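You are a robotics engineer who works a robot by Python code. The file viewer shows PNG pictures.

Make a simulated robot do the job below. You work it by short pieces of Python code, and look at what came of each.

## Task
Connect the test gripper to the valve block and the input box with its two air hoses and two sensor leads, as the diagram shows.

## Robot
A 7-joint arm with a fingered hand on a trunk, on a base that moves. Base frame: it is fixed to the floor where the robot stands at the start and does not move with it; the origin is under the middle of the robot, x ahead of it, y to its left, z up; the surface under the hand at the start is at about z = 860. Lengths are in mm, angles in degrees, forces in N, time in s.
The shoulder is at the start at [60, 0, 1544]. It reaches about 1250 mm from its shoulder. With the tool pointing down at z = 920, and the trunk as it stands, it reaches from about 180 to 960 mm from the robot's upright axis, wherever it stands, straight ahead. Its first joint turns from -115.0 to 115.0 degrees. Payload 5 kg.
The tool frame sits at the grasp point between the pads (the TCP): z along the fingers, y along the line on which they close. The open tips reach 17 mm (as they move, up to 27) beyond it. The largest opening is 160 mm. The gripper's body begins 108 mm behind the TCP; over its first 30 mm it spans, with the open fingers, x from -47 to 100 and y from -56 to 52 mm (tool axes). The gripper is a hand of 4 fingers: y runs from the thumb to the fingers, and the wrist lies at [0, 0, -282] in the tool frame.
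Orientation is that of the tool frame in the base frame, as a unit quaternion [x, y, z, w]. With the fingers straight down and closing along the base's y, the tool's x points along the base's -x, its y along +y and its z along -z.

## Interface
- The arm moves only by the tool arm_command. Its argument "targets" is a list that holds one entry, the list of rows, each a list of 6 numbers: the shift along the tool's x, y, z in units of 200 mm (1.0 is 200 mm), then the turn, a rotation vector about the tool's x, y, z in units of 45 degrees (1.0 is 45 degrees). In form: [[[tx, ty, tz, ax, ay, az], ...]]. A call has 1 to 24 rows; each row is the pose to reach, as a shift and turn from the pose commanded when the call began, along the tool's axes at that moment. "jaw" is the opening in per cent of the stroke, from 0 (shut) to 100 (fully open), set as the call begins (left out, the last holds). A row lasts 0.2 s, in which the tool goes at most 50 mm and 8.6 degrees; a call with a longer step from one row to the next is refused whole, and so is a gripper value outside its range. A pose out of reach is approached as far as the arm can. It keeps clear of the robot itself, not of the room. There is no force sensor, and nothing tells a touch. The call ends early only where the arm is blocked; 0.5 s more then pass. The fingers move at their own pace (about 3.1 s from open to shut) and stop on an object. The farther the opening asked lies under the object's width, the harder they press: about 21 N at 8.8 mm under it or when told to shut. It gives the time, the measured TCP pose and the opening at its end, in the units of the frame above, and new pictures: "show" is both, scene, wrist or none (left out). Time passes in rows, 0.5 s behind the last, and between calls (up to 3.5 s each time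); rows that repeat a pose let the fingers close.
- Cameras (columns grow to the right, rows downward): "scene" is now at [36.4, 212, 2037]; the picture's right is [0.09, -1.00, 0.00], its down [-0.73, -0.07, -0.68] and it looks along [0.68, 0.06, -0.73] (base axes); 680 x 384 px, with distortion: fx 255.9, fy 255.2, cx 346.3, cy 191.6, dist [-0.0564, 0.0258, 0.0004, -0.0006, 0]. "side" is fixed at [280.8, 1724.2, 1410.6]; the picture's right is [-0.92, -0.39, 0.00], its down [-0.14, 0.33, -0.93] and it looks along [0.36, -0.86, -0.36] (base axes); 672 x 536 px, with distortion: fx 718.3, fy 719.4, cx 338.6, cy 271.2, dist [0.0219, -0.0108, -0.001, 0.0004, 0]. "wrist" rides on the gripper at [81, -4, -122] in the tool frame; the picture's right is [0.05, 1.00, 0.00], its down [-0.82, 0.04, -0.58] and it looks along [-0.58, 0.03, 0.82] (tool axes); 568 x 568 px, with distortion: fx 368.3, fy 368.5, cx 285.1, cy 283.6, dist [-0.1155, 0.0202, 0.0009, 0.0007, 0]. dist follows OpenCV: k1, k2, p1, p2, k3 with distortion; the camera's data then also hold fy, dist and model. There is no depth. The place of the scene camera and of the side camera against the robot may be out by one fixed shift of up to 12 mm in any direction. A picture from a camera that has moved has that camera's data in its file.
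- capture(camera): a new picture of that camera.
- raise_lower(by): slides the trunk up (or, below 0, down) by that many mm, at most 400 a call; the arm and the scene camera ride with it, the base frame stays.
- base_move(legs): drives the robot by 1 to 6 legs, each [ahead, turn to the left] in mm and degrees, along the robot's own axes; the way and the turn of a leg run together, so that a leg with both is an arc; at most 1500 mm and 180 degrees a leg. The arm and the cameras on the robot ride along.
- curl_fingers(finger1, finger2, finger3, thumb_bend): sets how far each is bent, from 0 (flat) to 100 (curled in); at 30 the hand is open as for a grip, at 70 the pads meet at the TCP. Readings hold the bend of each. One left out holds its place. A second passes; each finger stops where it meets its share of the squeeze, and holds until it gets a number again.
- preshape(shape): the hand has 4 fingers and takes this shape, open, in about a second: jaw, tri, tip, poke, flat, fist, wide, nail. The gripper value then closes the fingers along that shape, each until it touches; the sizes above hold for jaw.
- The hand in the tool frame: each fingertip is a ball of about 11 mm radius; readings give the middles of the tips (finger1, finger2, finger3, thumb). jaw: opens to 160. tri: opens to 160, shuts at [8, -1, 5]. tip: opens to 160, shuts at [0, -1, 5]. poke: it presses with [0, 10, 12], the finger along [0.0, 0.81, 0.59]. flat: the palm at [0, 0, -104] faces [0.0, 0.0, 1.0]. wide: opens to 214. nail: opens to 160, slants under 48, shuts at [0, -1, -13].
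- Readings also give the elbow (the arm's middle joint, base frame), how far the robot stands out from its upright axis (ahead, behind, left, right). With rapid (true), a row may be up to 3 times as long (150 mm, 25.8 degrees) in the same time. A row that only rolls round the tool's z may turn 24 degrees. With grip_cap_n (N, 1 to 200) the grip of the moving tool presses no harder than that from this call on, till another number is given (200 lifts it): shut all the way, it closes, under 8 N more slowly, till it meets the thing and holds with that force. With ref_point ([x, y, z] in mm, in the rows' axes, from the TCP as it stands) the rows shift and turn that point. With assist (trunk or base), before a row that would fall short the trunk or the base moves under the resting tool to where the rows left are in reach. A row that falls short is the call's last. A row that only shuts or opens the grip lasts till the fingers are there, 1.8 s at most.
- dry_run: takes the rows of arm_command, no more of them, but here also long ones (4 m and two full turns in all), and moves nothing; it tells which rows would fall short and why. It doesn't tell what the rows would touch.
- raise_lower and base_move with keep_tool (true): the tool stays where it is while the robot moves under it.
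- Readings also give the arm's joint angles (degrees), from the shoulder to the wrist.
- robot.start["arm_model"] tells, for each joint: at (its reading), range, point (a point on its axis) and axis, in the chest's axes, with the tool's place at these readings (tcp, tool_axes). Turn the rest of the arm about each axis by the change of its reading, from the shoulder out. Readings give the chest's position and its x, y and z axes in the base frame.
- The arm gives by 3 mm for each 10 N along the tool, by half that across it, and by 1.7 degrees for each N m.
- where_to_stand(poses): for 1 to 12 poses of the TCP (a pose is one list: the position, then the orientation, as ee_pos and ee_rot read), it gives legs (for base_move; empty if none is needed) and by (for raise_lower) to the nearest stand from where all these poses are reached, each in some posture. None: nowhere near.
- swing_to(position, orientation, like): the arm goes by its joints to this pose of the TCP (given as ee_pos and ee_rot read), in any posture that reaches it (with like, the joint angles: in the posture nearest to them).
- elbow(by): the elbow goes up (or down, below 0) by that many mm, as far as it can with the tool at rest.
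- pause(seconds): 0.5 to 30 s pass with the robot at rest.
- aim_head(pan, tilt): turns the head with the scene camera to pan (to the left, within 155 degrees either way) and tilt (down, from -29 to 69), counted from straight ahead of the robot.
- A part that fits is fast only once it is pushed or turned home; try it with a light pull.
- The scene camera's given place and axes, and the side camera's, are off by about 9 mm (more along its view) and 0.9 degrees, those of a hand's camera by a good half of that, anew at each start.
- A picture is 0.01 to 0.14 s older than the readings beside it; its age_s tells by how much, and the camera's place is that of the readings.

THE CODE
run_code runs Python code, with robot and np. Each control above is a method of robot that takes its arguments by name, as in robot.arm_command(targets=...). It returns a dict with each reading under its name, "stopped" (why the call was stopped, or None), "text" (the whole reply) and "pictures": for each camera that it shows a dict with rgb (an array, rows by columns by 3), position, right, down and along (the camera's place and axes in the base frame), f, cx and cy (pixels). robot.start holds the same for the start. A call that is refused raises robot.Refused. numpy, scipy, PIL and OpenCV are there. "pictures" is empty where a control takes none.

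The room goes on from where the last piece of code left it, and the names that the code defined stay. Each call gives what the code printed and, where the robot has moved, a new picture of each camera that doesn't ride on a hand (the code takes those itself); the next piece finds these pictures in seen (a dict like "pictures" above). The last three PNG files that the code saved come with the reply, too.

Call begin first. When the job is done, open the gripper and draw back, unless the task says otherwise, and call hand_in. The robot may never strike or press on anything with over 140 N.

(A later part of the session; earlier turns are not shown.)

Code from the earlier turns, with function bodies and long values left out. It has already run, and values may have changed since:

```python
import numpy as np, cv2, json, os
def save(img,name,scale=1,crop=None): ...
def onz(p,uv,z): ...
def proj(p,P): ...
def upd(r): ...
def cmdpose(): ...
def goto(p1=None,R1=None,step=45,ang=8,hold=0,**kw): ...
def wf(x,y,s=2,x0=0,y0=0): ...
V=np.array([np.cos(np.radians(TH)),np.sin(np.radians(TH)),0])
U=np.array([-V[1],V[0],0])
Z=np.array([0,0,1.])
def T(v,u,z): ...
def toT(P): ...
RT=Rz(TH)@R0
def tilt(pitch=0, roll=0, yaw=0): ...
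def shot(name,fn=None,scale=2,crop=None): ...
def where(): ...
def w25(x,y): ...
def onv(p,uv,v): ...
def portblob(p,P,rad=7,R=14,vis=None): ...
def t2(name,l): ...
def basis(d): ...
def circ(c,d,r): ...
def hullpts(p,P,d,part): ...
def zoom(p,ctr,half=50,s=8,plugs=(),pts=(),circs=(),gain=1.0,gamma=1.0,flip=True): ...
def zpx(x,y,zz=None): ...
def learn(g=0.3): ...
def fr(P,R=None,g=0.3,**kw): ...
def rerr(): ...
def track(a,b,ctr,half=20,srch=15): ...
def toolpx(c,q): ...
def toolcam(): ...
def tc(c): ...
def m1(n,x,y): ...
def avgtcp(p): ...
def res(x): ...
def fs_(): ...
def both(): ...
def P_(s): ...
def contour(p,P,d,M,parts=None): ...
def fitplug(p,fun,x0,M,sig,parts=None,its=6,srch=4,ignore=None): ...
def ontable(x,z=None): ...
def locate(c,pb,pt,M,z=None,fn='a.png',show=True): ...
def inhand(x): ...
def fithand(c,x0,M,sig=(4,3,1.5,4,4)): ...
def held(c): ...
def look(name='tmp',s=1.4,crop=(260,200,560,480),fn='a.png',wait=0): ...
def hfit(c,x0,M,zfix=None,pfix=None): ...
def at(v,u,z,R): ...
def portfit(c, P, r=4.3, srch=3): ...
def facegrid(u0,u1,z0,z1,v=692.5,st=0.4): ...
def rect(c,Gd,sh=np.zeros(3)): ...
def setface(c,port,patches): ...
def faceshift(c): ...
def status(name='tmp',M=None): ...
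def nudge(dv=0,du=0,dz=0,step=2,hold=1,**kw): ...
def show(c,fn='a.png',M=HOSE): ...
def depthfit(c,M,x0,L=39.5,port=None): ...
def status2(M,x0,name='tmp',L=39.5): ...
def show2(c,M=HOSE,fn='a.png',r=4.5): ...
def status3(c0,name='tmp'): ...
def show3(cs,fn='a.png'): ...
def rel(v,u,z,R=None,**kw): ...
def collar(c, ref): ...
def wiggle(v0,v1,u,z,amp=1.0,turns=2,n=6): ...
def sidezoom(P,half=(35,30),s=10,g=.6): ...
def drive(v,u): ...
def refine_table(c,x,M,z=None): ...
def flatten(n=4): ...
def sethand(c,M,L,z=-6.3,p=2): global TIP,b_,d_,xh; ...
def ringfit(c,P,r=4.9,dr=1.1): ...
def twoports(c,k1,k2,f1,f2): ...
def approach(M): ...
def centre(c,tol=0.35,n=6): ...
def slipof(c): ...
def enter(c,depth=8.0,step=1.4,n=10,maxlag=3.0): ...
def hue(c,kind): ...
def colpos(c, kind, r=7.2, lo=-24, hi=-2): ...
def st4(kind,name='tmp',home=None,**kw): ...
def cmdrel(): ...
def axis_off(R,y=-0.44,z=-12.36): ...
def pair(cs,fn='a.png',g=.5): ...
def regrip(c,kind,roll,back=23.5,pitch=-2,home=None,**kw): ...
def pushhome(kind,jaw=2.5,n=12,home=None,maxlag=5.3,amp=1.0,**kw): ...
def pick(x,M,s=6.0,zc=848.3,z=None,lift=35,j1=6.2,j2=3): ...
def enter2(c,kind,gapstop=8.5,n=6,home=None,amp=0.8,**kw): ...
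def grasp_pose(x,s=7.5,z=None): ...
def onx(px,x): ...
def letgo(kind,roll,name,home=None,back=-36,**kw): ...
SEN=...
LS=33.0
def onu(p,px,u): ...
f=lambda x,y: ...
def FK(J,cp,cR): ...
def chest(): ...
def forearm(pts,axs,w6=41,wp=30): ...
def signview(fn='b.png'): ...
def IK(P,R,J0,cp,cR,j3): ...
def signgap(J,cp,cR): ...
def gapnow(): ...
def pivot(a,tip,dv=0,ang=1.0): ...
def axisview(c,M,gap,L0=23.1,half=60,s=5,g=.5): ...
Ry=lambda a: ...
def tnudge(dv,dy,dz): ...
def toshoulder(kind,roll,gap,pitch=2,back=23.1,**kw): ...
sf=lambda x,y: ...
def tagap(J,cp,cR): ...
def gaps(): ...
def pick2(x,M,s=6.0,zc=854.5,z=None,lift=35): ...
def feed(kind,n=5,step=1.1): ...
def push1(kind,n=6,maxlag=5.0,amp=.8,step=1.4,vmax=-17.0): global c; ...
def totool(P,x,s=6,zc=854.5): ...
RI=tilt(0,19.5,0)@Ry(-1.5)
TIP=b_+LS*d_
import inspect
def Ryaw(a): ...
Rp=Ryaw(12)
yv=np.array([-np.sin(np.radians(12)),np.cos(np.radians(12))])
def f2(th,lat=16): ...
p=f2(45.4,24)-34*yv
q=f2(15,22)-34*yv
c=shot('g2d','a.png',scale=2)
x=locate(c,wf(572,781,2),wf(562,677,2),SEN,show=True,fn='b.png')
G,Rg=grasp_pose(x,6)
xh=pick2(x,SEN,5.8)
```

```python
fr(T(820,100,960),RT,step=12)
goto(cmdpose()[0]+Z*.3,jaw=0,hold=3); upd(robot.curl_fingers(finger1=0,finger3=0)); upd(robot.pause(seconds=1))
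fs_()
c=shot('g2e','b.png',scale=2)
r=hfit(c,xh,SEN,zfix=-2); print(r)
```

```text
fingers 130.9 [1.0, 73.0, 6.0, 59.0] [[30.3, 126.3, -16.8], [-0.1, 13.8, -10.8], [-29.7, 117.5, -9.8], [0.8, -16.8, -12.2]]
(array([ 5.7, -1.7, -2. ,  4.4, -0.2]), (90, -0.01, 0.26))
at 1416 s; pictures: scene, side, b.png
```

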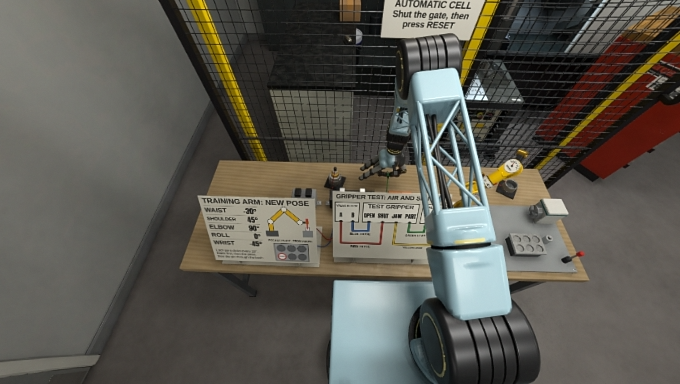

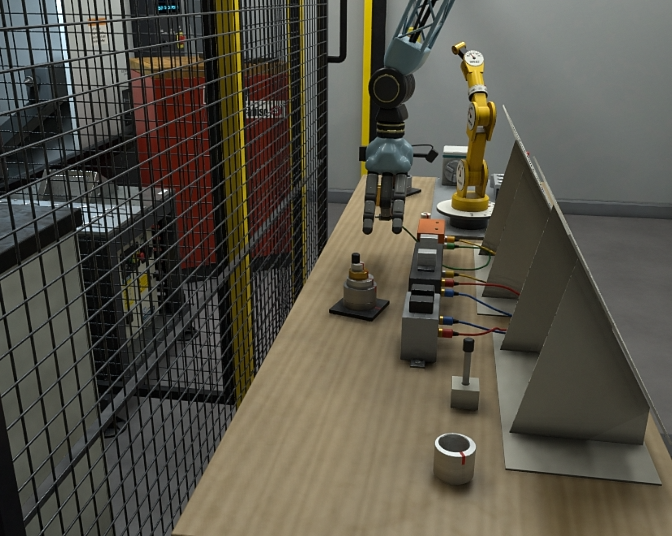

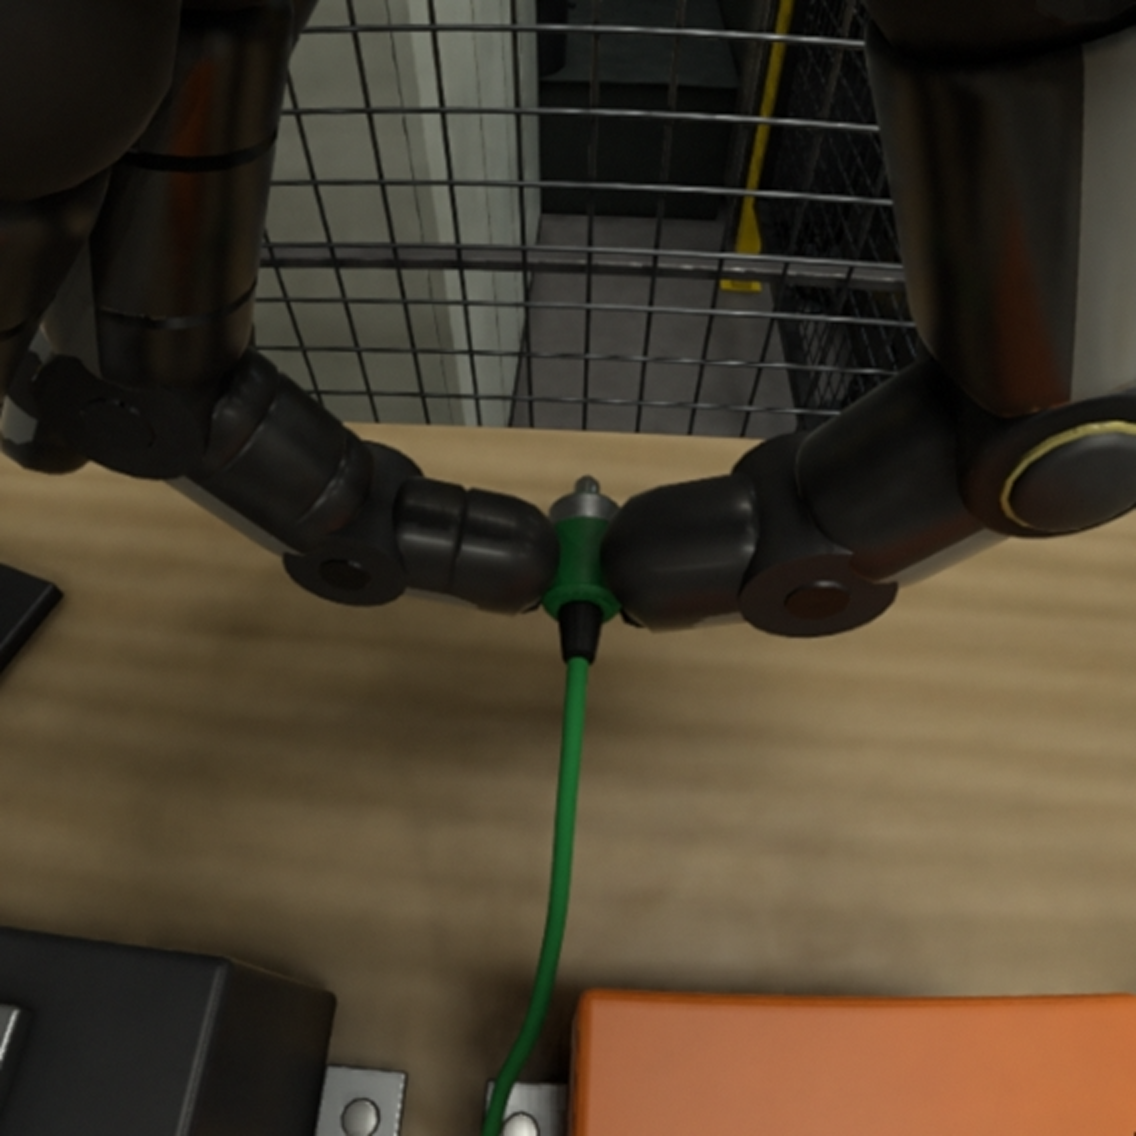

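```python
upd(robot.curl_fingers(finger3=0)); upd(robot.pause(seconds=1.5)); fs_()
fr(T(780,125,1010),tilt(0,15),step=12,ang=3)
fs_()
c=shot('g2f','b.png',scale=2)
r=hfit(c,r[0],SEN,zfix=-2); print(r)
gaps()
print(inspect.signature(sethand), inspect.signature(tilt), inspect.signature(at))
```

```text
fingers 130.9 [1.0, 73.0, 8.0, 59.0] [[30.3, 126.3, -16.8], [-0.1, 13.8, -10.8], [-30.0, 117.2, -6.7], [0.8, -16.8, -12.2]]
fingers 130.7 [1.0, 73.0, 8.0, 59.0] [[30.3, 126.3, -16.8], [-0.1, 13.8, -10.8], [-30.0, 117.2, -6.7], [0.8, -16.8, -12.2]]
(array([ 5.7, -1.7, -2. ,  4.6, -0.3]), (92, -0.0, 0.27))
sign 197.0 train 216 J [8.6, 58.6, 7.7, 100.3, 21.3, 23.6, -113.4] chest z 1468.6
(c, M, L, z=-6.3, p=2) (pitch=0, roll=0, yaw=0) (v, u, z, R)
at 1420 s; pictures: scene, side, b.png
```

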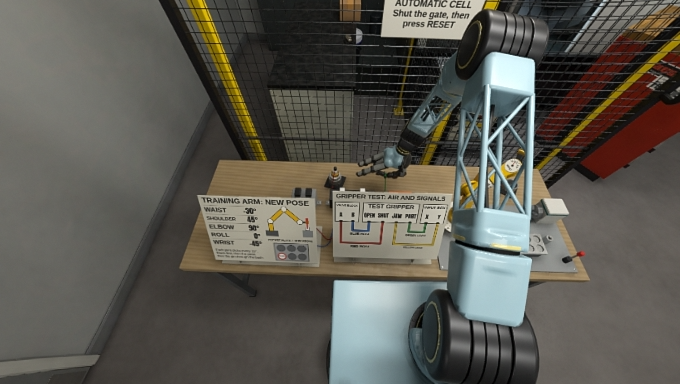

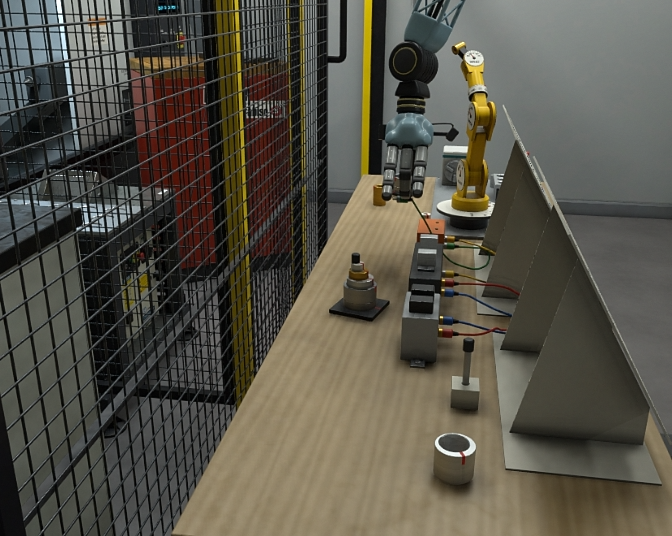

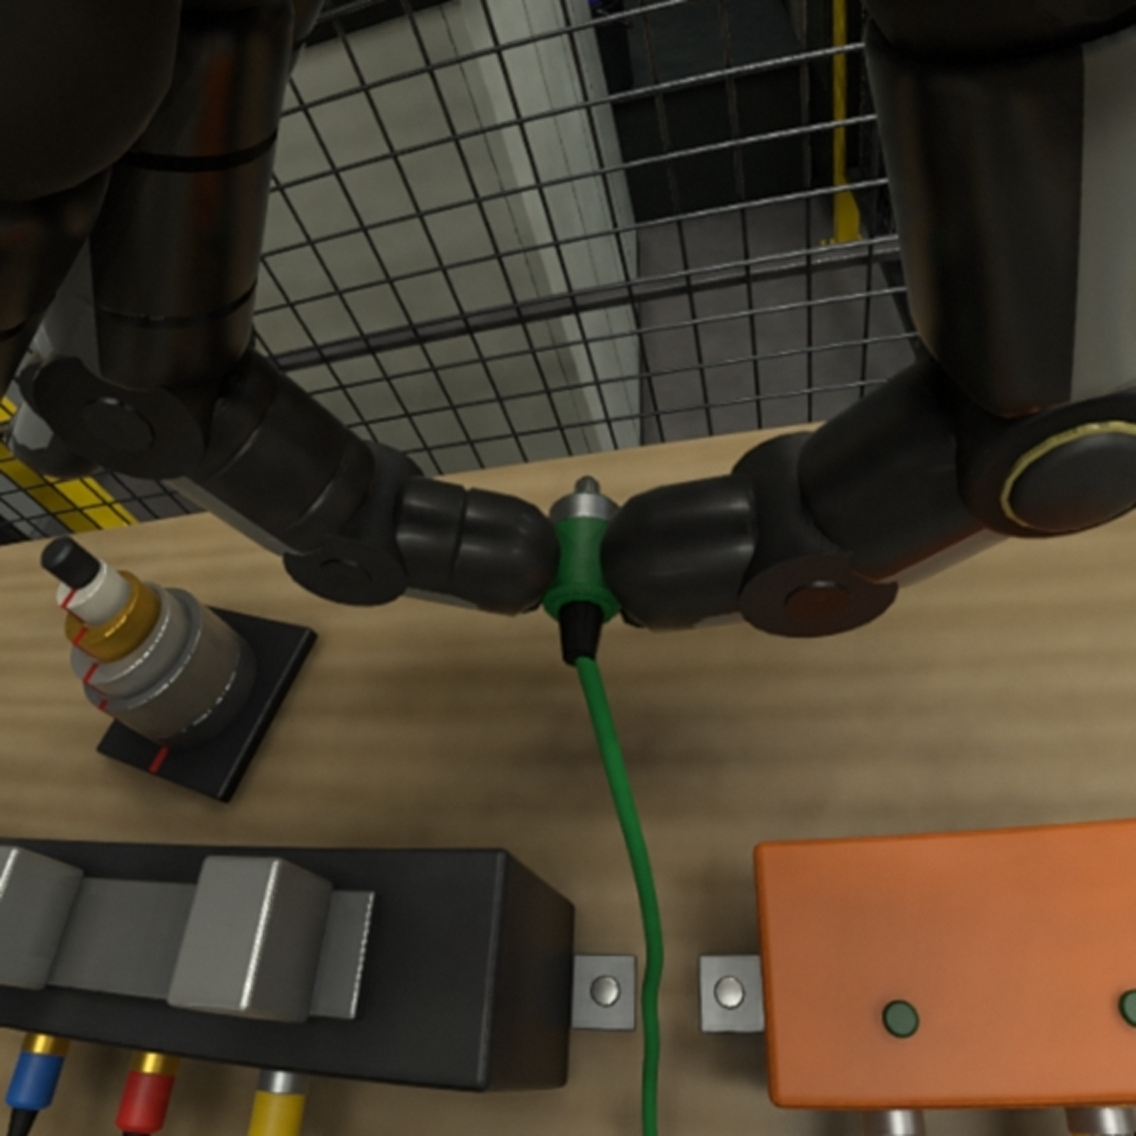

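```python
goto(cmdpose()[0]+Z*.3,jaw=0,hold=3); fs_(); upd(robot.curl_fingers(finger1=0,finger3=0)); upd(robot.pause(seconds=1))
fs_()
c=shot('g2g','b.png',scale=2)
r=hfit(c,r[0],SEN,zfix=-2); print(r)
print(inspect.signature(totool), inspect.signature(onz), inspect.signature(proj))
print([k for k in c.keys()])
def tool_at_x(c,px,xt):
    P0=onz(c,px,800.); P1=onz(c,px,900.)
    a=totool(P0); b=totool(P1)
    t=(xt-a[0])/(b[0]-a[0]); return a+t*(b-a)
try:
    for nm,p in (('thumb knuckle',(1085,478)),('kn. edge',(1000,490)),('thumb dist',(817,598)),('f2 dist',(345,573)),('f2 mid',(118,425))):
        for xt in (10,15):
            print(nm,xt,tool_at_x(c,wf(*p,2),xt))
except Exception as e: print('ERR',e)
```

```text
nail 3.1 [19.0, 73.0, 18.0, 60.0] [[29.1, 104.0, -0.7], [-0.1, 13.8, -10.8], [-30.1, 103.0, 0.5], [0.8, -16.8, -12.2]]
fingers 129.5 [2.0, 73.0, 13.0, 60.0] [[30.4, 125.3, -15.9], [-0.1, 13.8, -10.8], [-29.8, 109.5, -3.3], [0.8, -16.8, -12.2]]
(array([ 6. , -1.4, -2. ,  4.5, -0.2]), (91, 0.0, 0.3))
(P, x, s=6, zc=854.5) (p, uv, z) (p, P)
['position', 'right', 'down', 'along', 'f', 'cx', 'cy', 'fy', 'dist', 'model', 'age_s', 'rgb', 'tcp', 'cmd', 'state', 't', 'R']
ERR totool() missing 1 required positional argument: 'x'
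at 1424 s; pictures: scene, side, b.png
```

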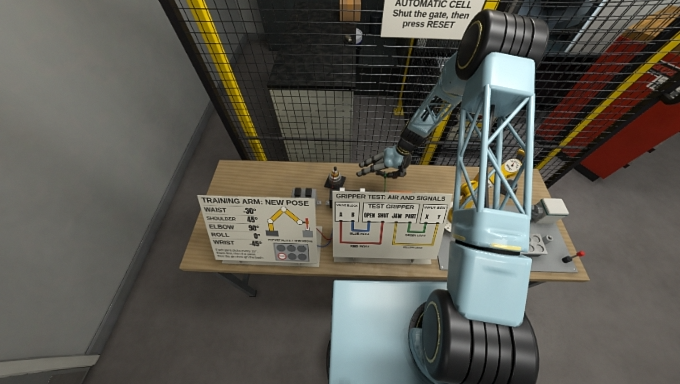

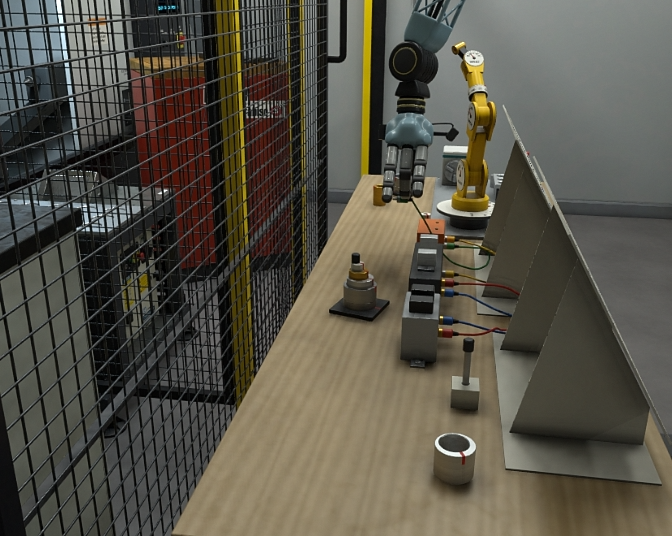

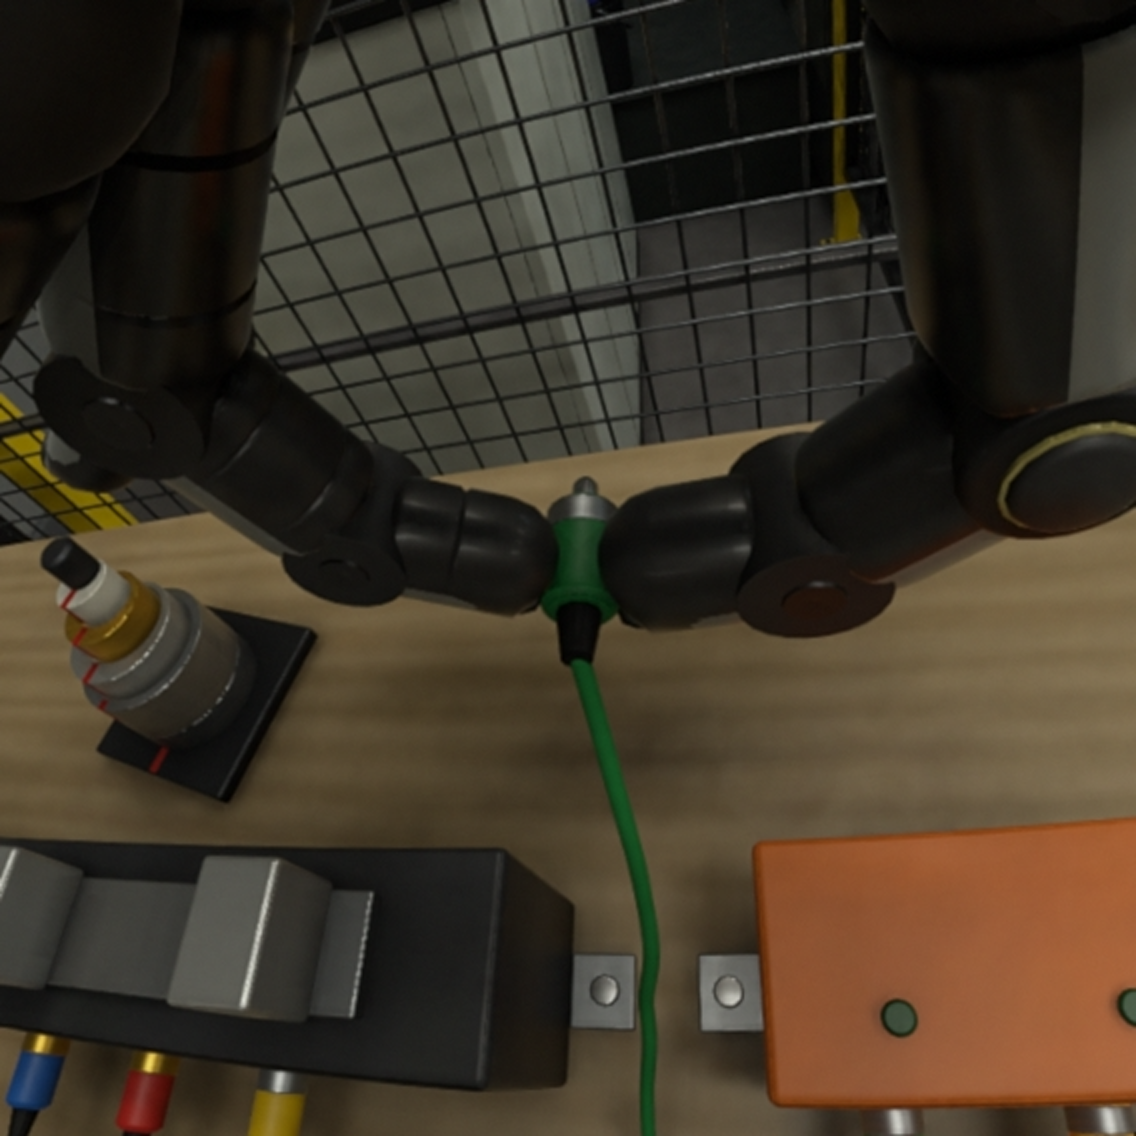

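```python
upd(robot.curl_fingers(finger3=32)); fs_()
upd(robot.curl_fingers(finger3=0)); fs_()
upd(robot.pause(seconds=1)); fs_()
def tl(c,P): return c['R'].T@(P-c['tcp'])
def tool_at_x(c,px,xt):
    a=tl(c,onz(c,px,800.)); b=tl(c,onz(c,px,900.))
    t=(xt-a[0])/(b[0]-a[0]); return a+t*(b-a)
for nm,p in (('thumb knuckle',(1085,478)),('kn. edge',(955,470)),('thumb dist',(817,598)),('td edge',(812,636)),('f2 dist',(345,573)),('f2 mid',(118,425))):
    for xt in (10,15):
        print(nm,xt,tool_at_x(c,wf(*p,2),xt))
```

```text
fingers 130.3 [0.0, 73.0, 19.0, 60.0] [[29.5, 126.2, -16.4], [-0.1, 13.8, -10.8], [-29.7, 103.9, 0.7], [0.8, -16.8, -12.2]]
fingers 131.0 [0.0, 73.0, 9.0, 60.0] [[29.5, 126.2, -16.4], [-0.1, 13.8, -10.8], [-30.5, 114.9, -6.8], [0.8, -16.8, -12.2]]
fingers 131.1 [0.0, 73.0, 9.0, 60.0] [[29.5, 126.2, -16.4], [-0.1, 13.8, -10.8], [-30.5, 114.9, -6.8], [0.8, -16.8, -12.2]]
Traceback (most recent call last):
  File "code193", line 10, in <module>
    print(nm,xt,tool_at_x(c,wf(*p,2),xt))
                ~~~~~~~~~^^^^^^^^^^^^^^^
  File "code193", line 6, in tool_at_x
    a=tl(c,onz(c,px,800.)); b=tl(c,onz(c,px,900.))
  File "code193", line 4, in tl
    def tl(c,P): return c['R'].T@(P-c['tcp'])
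                                  ~^~~~~~~~~
ValueError: setting an array element with a sequence. The requested array has an inhomogeneous shape after 2 dimensions. The detected shape was (2, 3) + inhomogeneous part.
at 1426 s; pictures: scene, side
```

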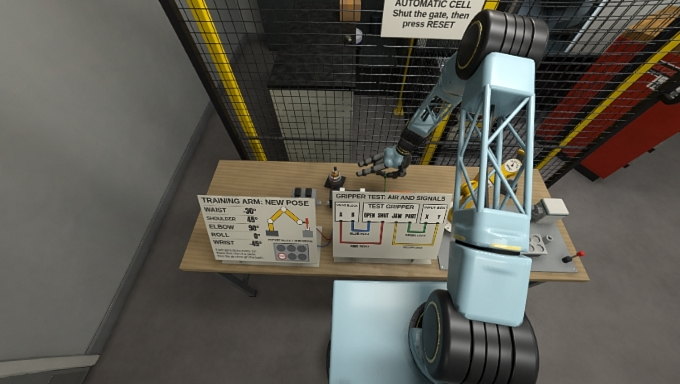

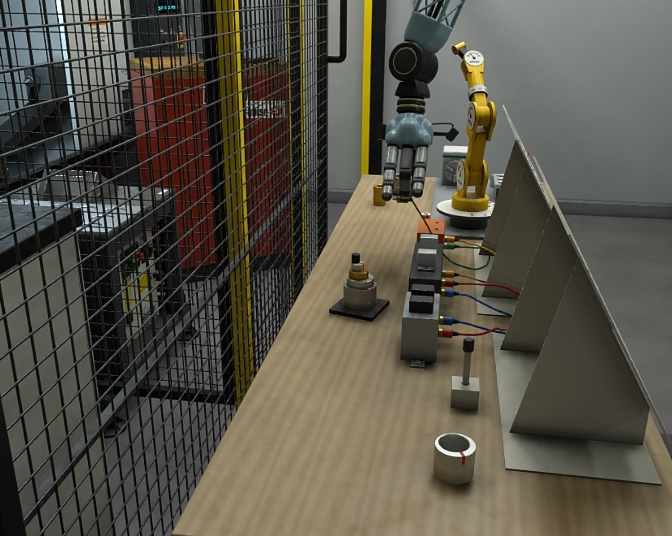

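```python
for i in range(4):
    r_=robot.curl_fingers(finger3=0); upd(r_); fs_()
    if r_['bend'][2]<=3: break
print(type(c['tcp']), c['tcp'])
def tl(c,P): return c['tcp'][1].T@(P-c['tcp'][0])
for nm,p in (('thumb knuckle',(1085,478)),('kn. edge',(955,470)),('thumb dist',(817,598)),('td edge',(812,636)),('f2 dist',(345,573)),('f2 mid',(118,425))):
    for xt in (10,15):
        print(nm,xt,tool_at_x(c,wf(*p,2),xt))
```

```text
fingers 131.1 [0.0, 73.0, 9.0, 60.0] [[29.5, 126.2, -16.4], [-0.1, 13.8, -10.8], [-30.5, 114.9, -6.8], [0.8, -16.8, -12.2]]
fingers 131.2 [0.0, 73.0, 9.0, 60.0] [[29.5, 126.2, -16.4], [-0.1, 13.8, -10.8], [-30.5, 114.9, -6.8], [0.8, -16.8, -12.2]]
fingers 131.2 [0.0, 73.0, 9.0, 60.0] [[29.5, 126.2, -16.4], [-0.1, 13.8, -10.8], [-30.5, 114.9, -6.8], [0.8, -16.8, -12.2]]
fingers 131.2 [0.0, 73.0, 9.0, 60.0] [[29.5, 126.2, -16.4], [-0.1, 13.8, -10.8], [-30.5, 114.9, -6.8], [0.8, -16.8, -12.2]]
<class 'tuple'> (array([ 726. ,  308.5, 1009.9]), array([[-1. , -0.2, -0.1],
       [-0.2,  0.9,  0.3],
       [-0. ,  0.3, -1. ]]))
thumb knuckle 10 [ 10.  -69.1 -47.9]
thumb knuckle 15 [ 15.  -64.1 -53. ]
kn. edge 10 [ 10.  -50.3 -47.8]
kn. edge 15 [ 15.  -46.6 -53. ]
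thumb dist 10 [ 10.  -40.5 -15.7]
thumb dist 15 [ 15.  -37.6 -23.2]
td edge 10 [ 10.  -43.2  -3.2]
td edge 15 [ 15.  -40.1 -11.6]
f2 dist 10 [ 10.   38.8 -16.6]
f2 dist 15 [ 15.   35.8 -24. ]
f2 mid 10 [ 10.  63. -50.]
f2 mid 15 [ 15.   58.2 -55. ]
at 1430 s; pictures: scene, side
```

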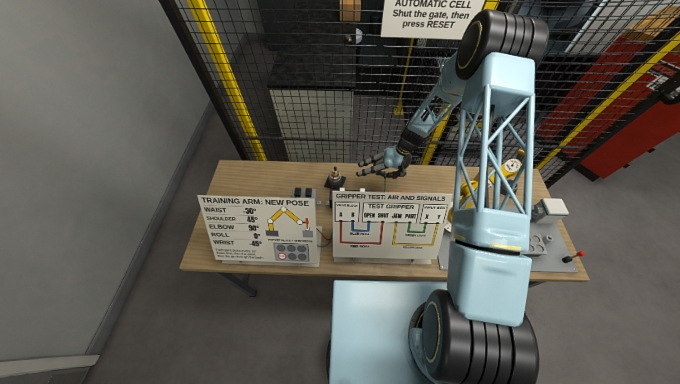

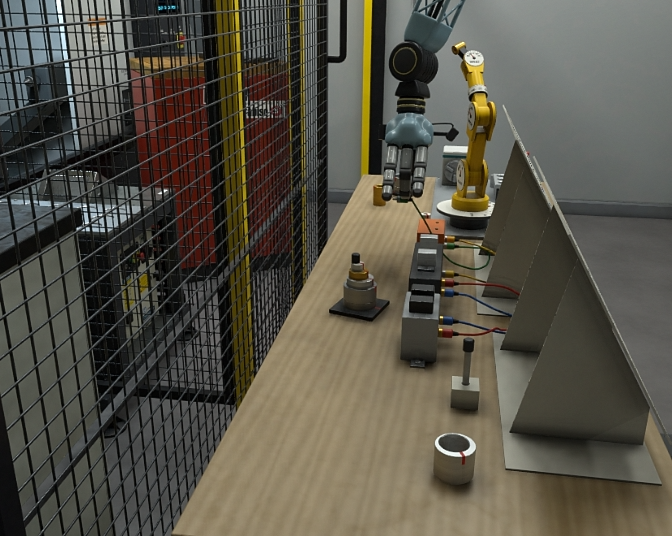

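```python
c=look('g2h',wait=0)
xh,q=hfit(c,r[0],SEN,zfix=-2); print(xh,q)
b_,d_=inhand(xh); print(b_,d_*100)
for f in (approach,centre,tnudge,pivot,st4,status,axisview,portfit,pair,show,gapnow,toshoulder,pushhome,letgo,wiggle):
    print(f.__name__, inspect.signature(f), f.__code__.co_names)
print(np.round(np.column_stack([V,U,Z]).T@tilt(0,35,5),3))
print('RI',np.round(np.column_stack([V,U,Z]).T@RI,3), TIP)
```

```text
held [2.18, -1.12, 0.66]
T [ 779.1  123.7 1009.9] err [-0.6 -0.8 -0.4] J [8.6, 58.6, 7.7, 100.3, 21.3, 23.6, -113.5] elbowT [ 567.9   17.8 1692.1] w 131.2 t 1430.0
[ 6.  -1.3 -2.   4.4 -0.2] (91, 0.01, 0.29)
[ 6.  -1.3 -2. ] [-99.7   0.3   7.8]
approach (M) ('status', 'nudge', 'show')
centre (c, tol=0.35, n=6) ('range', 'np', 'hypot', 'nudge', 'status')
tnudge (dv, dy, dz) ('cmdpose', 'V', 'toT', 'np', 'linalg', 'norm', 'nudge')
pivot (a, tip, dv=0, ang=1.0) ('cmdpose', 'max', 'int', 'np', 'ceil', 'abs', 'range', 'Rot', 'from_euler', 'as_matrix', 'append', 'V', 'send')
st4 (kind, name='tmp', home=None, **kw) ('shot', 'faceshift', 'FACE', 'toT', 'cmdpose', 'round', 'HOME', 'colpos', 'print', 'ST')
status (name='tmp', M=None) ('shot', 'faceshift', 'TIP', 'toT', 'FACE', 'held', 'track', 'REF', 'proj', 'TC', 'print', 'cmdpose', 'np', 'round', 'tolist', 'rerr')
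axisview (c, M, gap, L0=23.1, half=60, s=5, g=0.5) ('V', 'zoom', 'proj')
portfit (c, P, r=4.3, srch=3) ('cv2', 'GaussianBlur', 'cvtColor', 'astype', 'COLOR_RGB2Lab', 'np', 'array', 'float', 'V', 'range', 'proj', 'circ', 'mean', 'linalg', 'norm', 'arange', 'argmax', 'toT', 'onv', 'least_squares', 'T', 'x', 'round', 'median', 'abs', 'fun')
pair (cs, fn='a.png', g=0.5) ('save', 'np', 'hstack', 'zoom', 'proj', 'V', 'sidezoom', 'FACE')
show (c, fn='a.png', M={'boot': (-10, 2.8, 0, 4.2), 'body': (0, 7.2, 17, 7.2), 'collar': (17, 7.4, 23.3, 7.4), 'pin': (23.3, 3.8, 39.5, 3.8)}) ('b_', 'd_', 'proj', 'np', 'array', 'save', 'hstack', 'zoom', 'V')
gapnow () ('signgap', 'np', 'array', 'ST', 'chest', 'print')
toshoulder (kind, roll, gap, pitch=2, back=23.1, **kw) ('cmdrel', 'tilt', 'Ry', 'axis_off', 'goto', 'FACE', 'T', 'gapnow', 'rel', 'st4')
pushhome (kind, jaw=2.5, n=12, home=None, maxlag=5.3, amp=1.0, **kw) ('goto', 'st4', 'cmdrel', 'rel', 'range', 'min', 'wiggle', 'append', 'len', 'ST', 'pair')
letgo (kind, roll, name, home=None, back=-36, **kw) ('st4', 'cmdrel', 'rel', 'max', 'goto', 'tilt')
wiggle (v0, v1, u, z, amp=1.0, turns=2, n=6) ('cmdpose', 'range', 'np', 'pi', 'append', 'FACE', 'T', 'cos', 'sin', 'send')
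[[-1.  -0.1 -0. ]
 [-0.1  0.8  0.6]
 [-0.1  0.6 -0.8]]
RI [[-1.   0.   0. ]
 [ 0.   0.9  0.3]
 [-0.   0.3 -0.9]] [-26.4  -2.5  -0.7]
at 1430 s; pictures: a.png
```

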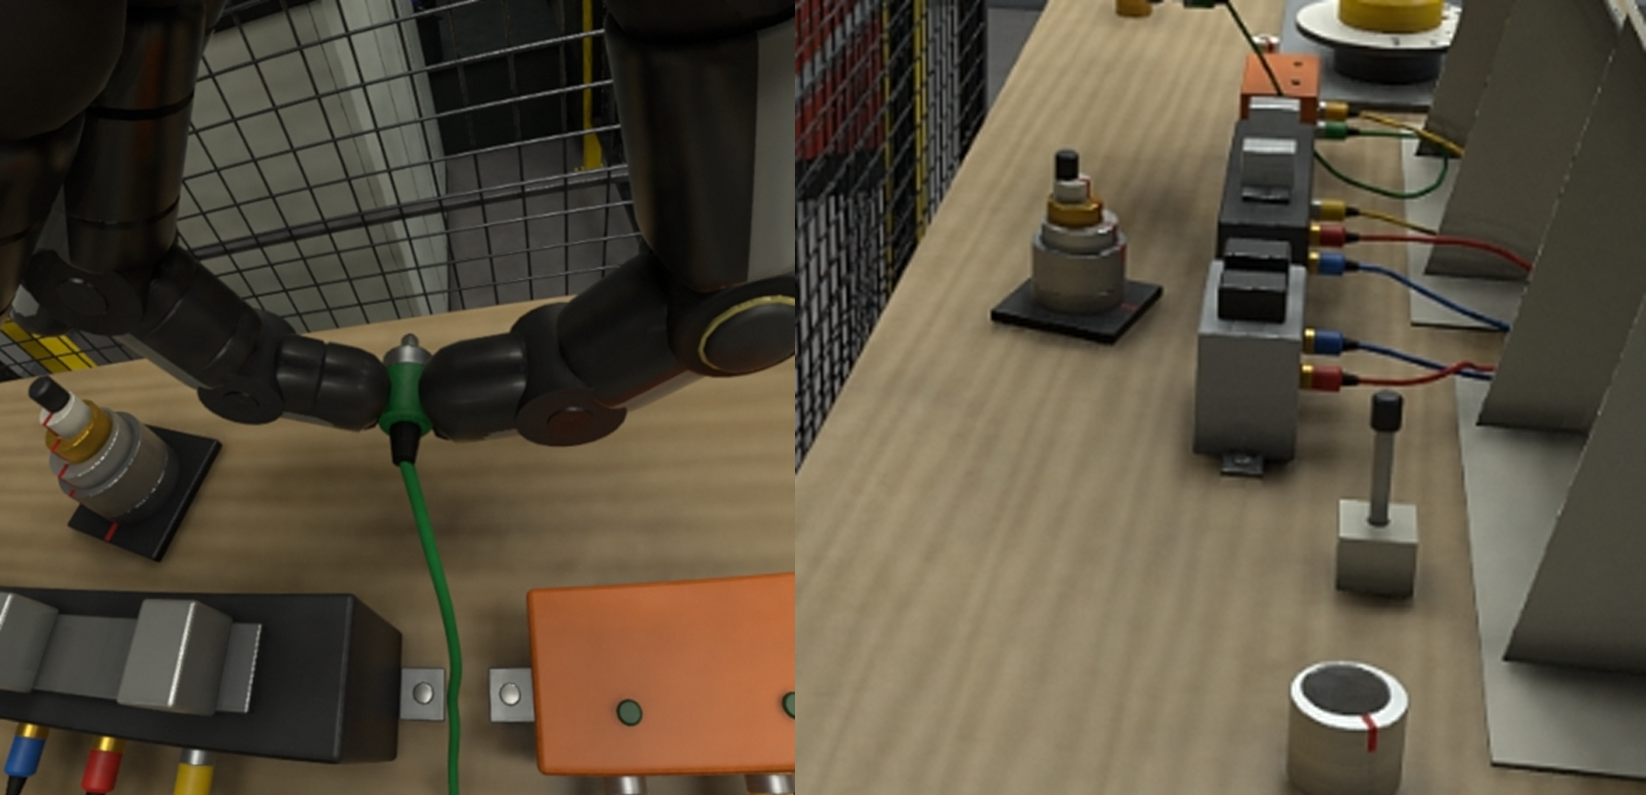

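```python
TIP=b_+LS*d_; print(TIP)
fr(T(740,150,1020),tilt(6,30),step=12,ang=3); gaps()
fr(T(690,185,1005),tilt(6,35),step=10,ang=3); gaps()
fr(T(660,194,975),tilt(4,35),step=8,ang=3); gaps()
c=look('g2i')
```

```text
[-26.9  -1.2   0.6]
sign 170.9 train 177 J [20.1, 61.6, 17.5, 101.2, 26.1, 31.5, -121.6] chest z 1471.1
sign 117.8 train 153 J [25.4, 64.5, 23.8, 107.6, 27.7, 25.7, -126.5] chest z 1471.1
sign 74.9 train 142 J [28.0, 68.2, 26.4, 111.0, 28.6, 18.1, -131.0] chest z 1471.2
held [1.92, 2.17, 0.47]
T [660.6 193.6 974.1] err [ 0.4 -0.2 -0.6] J [28.0, 68.2, 26.4, 111.0, 28.6, 18.1, -131.0] elbowT [ 558.8 -127.5 1624.4] w 131.6 t 1435.5
at 1436 s; pictures: scene, side, a.png
```

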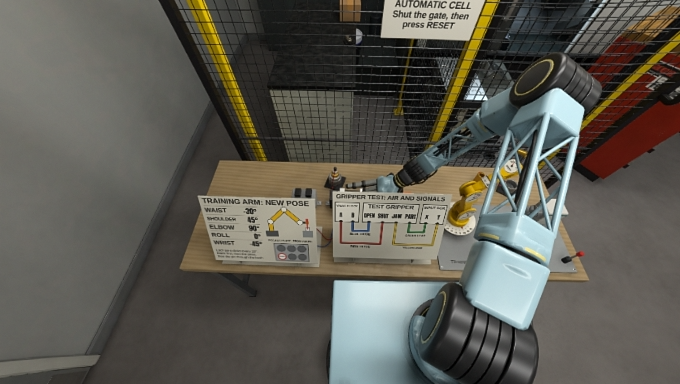

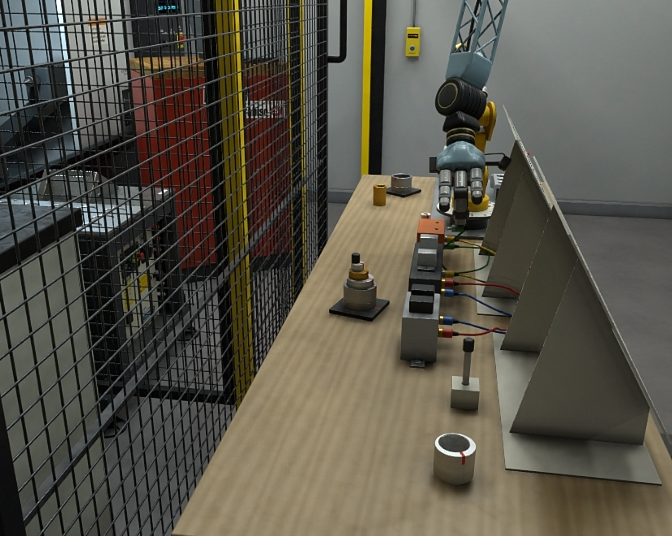

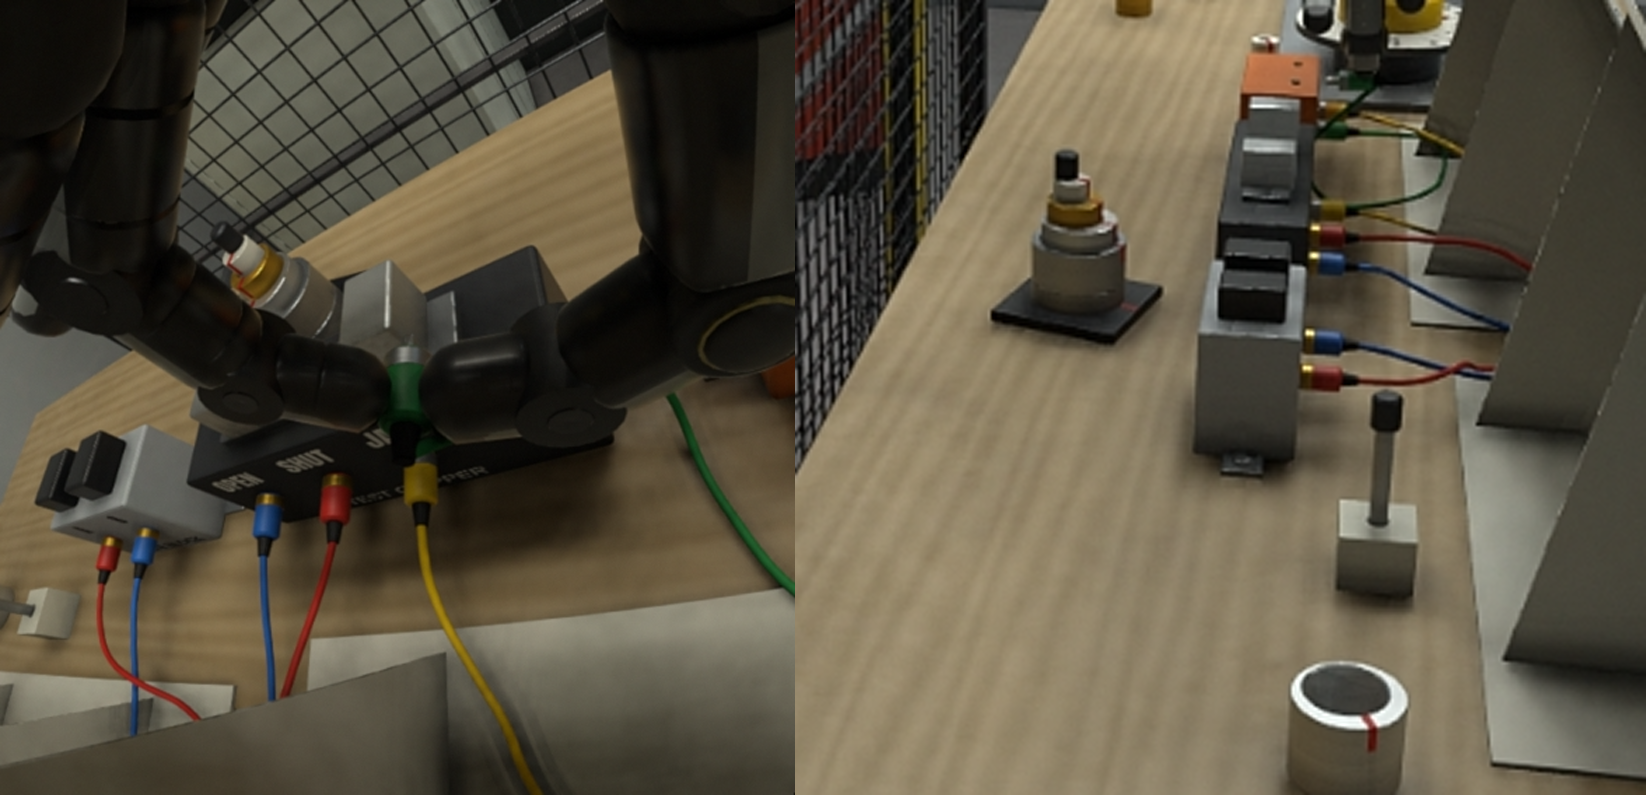

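```python
c=shot('g2j','b.png',scale=2)
im=sidezoom(T(660,130,910),half=(70,60),s=7)
save(im,'a.png') if not isinstance(im,type(None)) else None
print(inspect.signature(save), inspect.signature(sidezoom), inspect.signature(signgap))
```

```text
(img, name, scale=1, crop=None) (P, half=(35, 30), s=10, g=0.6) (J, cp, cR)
at 1436 s; pictures: b.png, a.png
```

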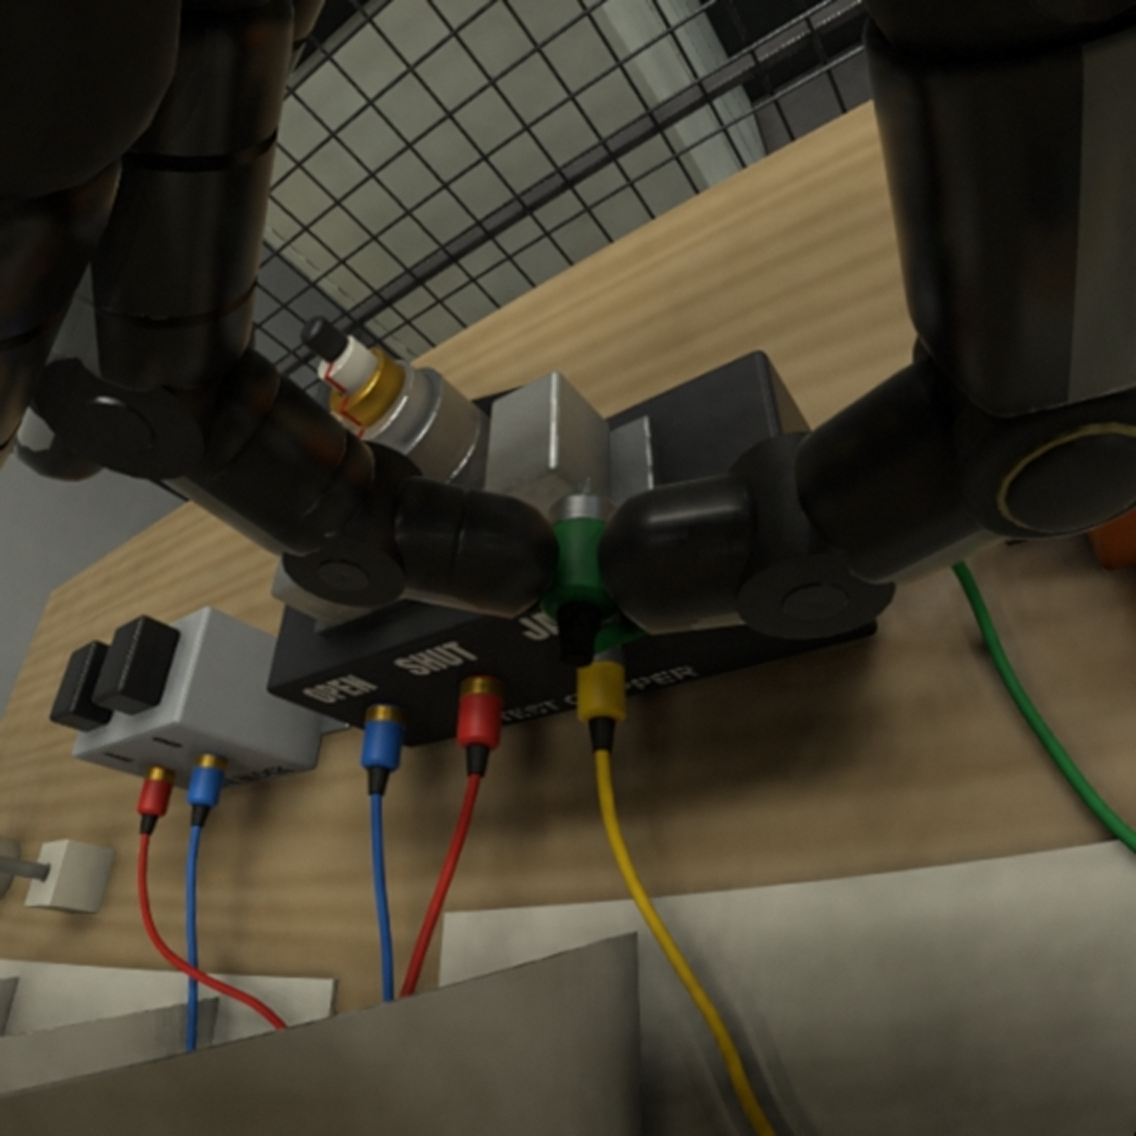

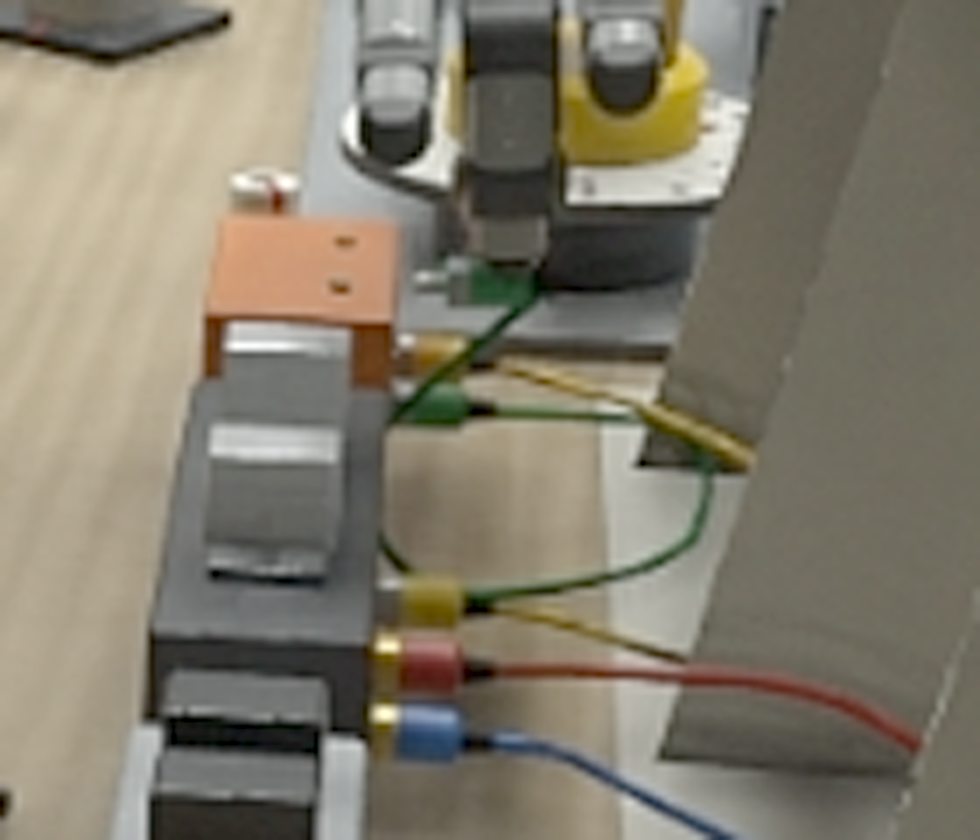

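```python
Rn=c['tcp'][1]; print('plug dir (v,u,z)',np.round(np.column_stack([V,U,Z]).T@Rn@d_*57.3,1))
fr(T(658,235,965),tilt(4,35),step=8,ang=3); gaps()
fr(T(656,272,955),tilt(4,35),step=6,ang=3); gaps()
c=look('g2k')
save(sidezoom(T(660,130,910),half=(70,60),s=7),'b.png')
```

```text
plug dir (v,u,z) [56.7  2.8 -7.6]
sign 68.1 train 175 J [25.3, 69.9, 28.0, 110.9, 29.1, 15.0, -129.2] chest z 1471.2
sign 61.3 train 200 J [22.8, 71.8, 29.4, 110.2, 29.4, 12.3, -127.6] chest z 1471.2
held [1.8, 2.27, 0.48]
T [656.6 272.  955.1] err [0.4 0.  0.1] J [22.8, 71.8, 29.4, 110.2, 29.4, 12.3, -127.6] elbowT [ 582.2  -87.2 1590.8] w 131.6 t 1438.9
at 1439 s; pictures: scene, side, a.png, b.png
```

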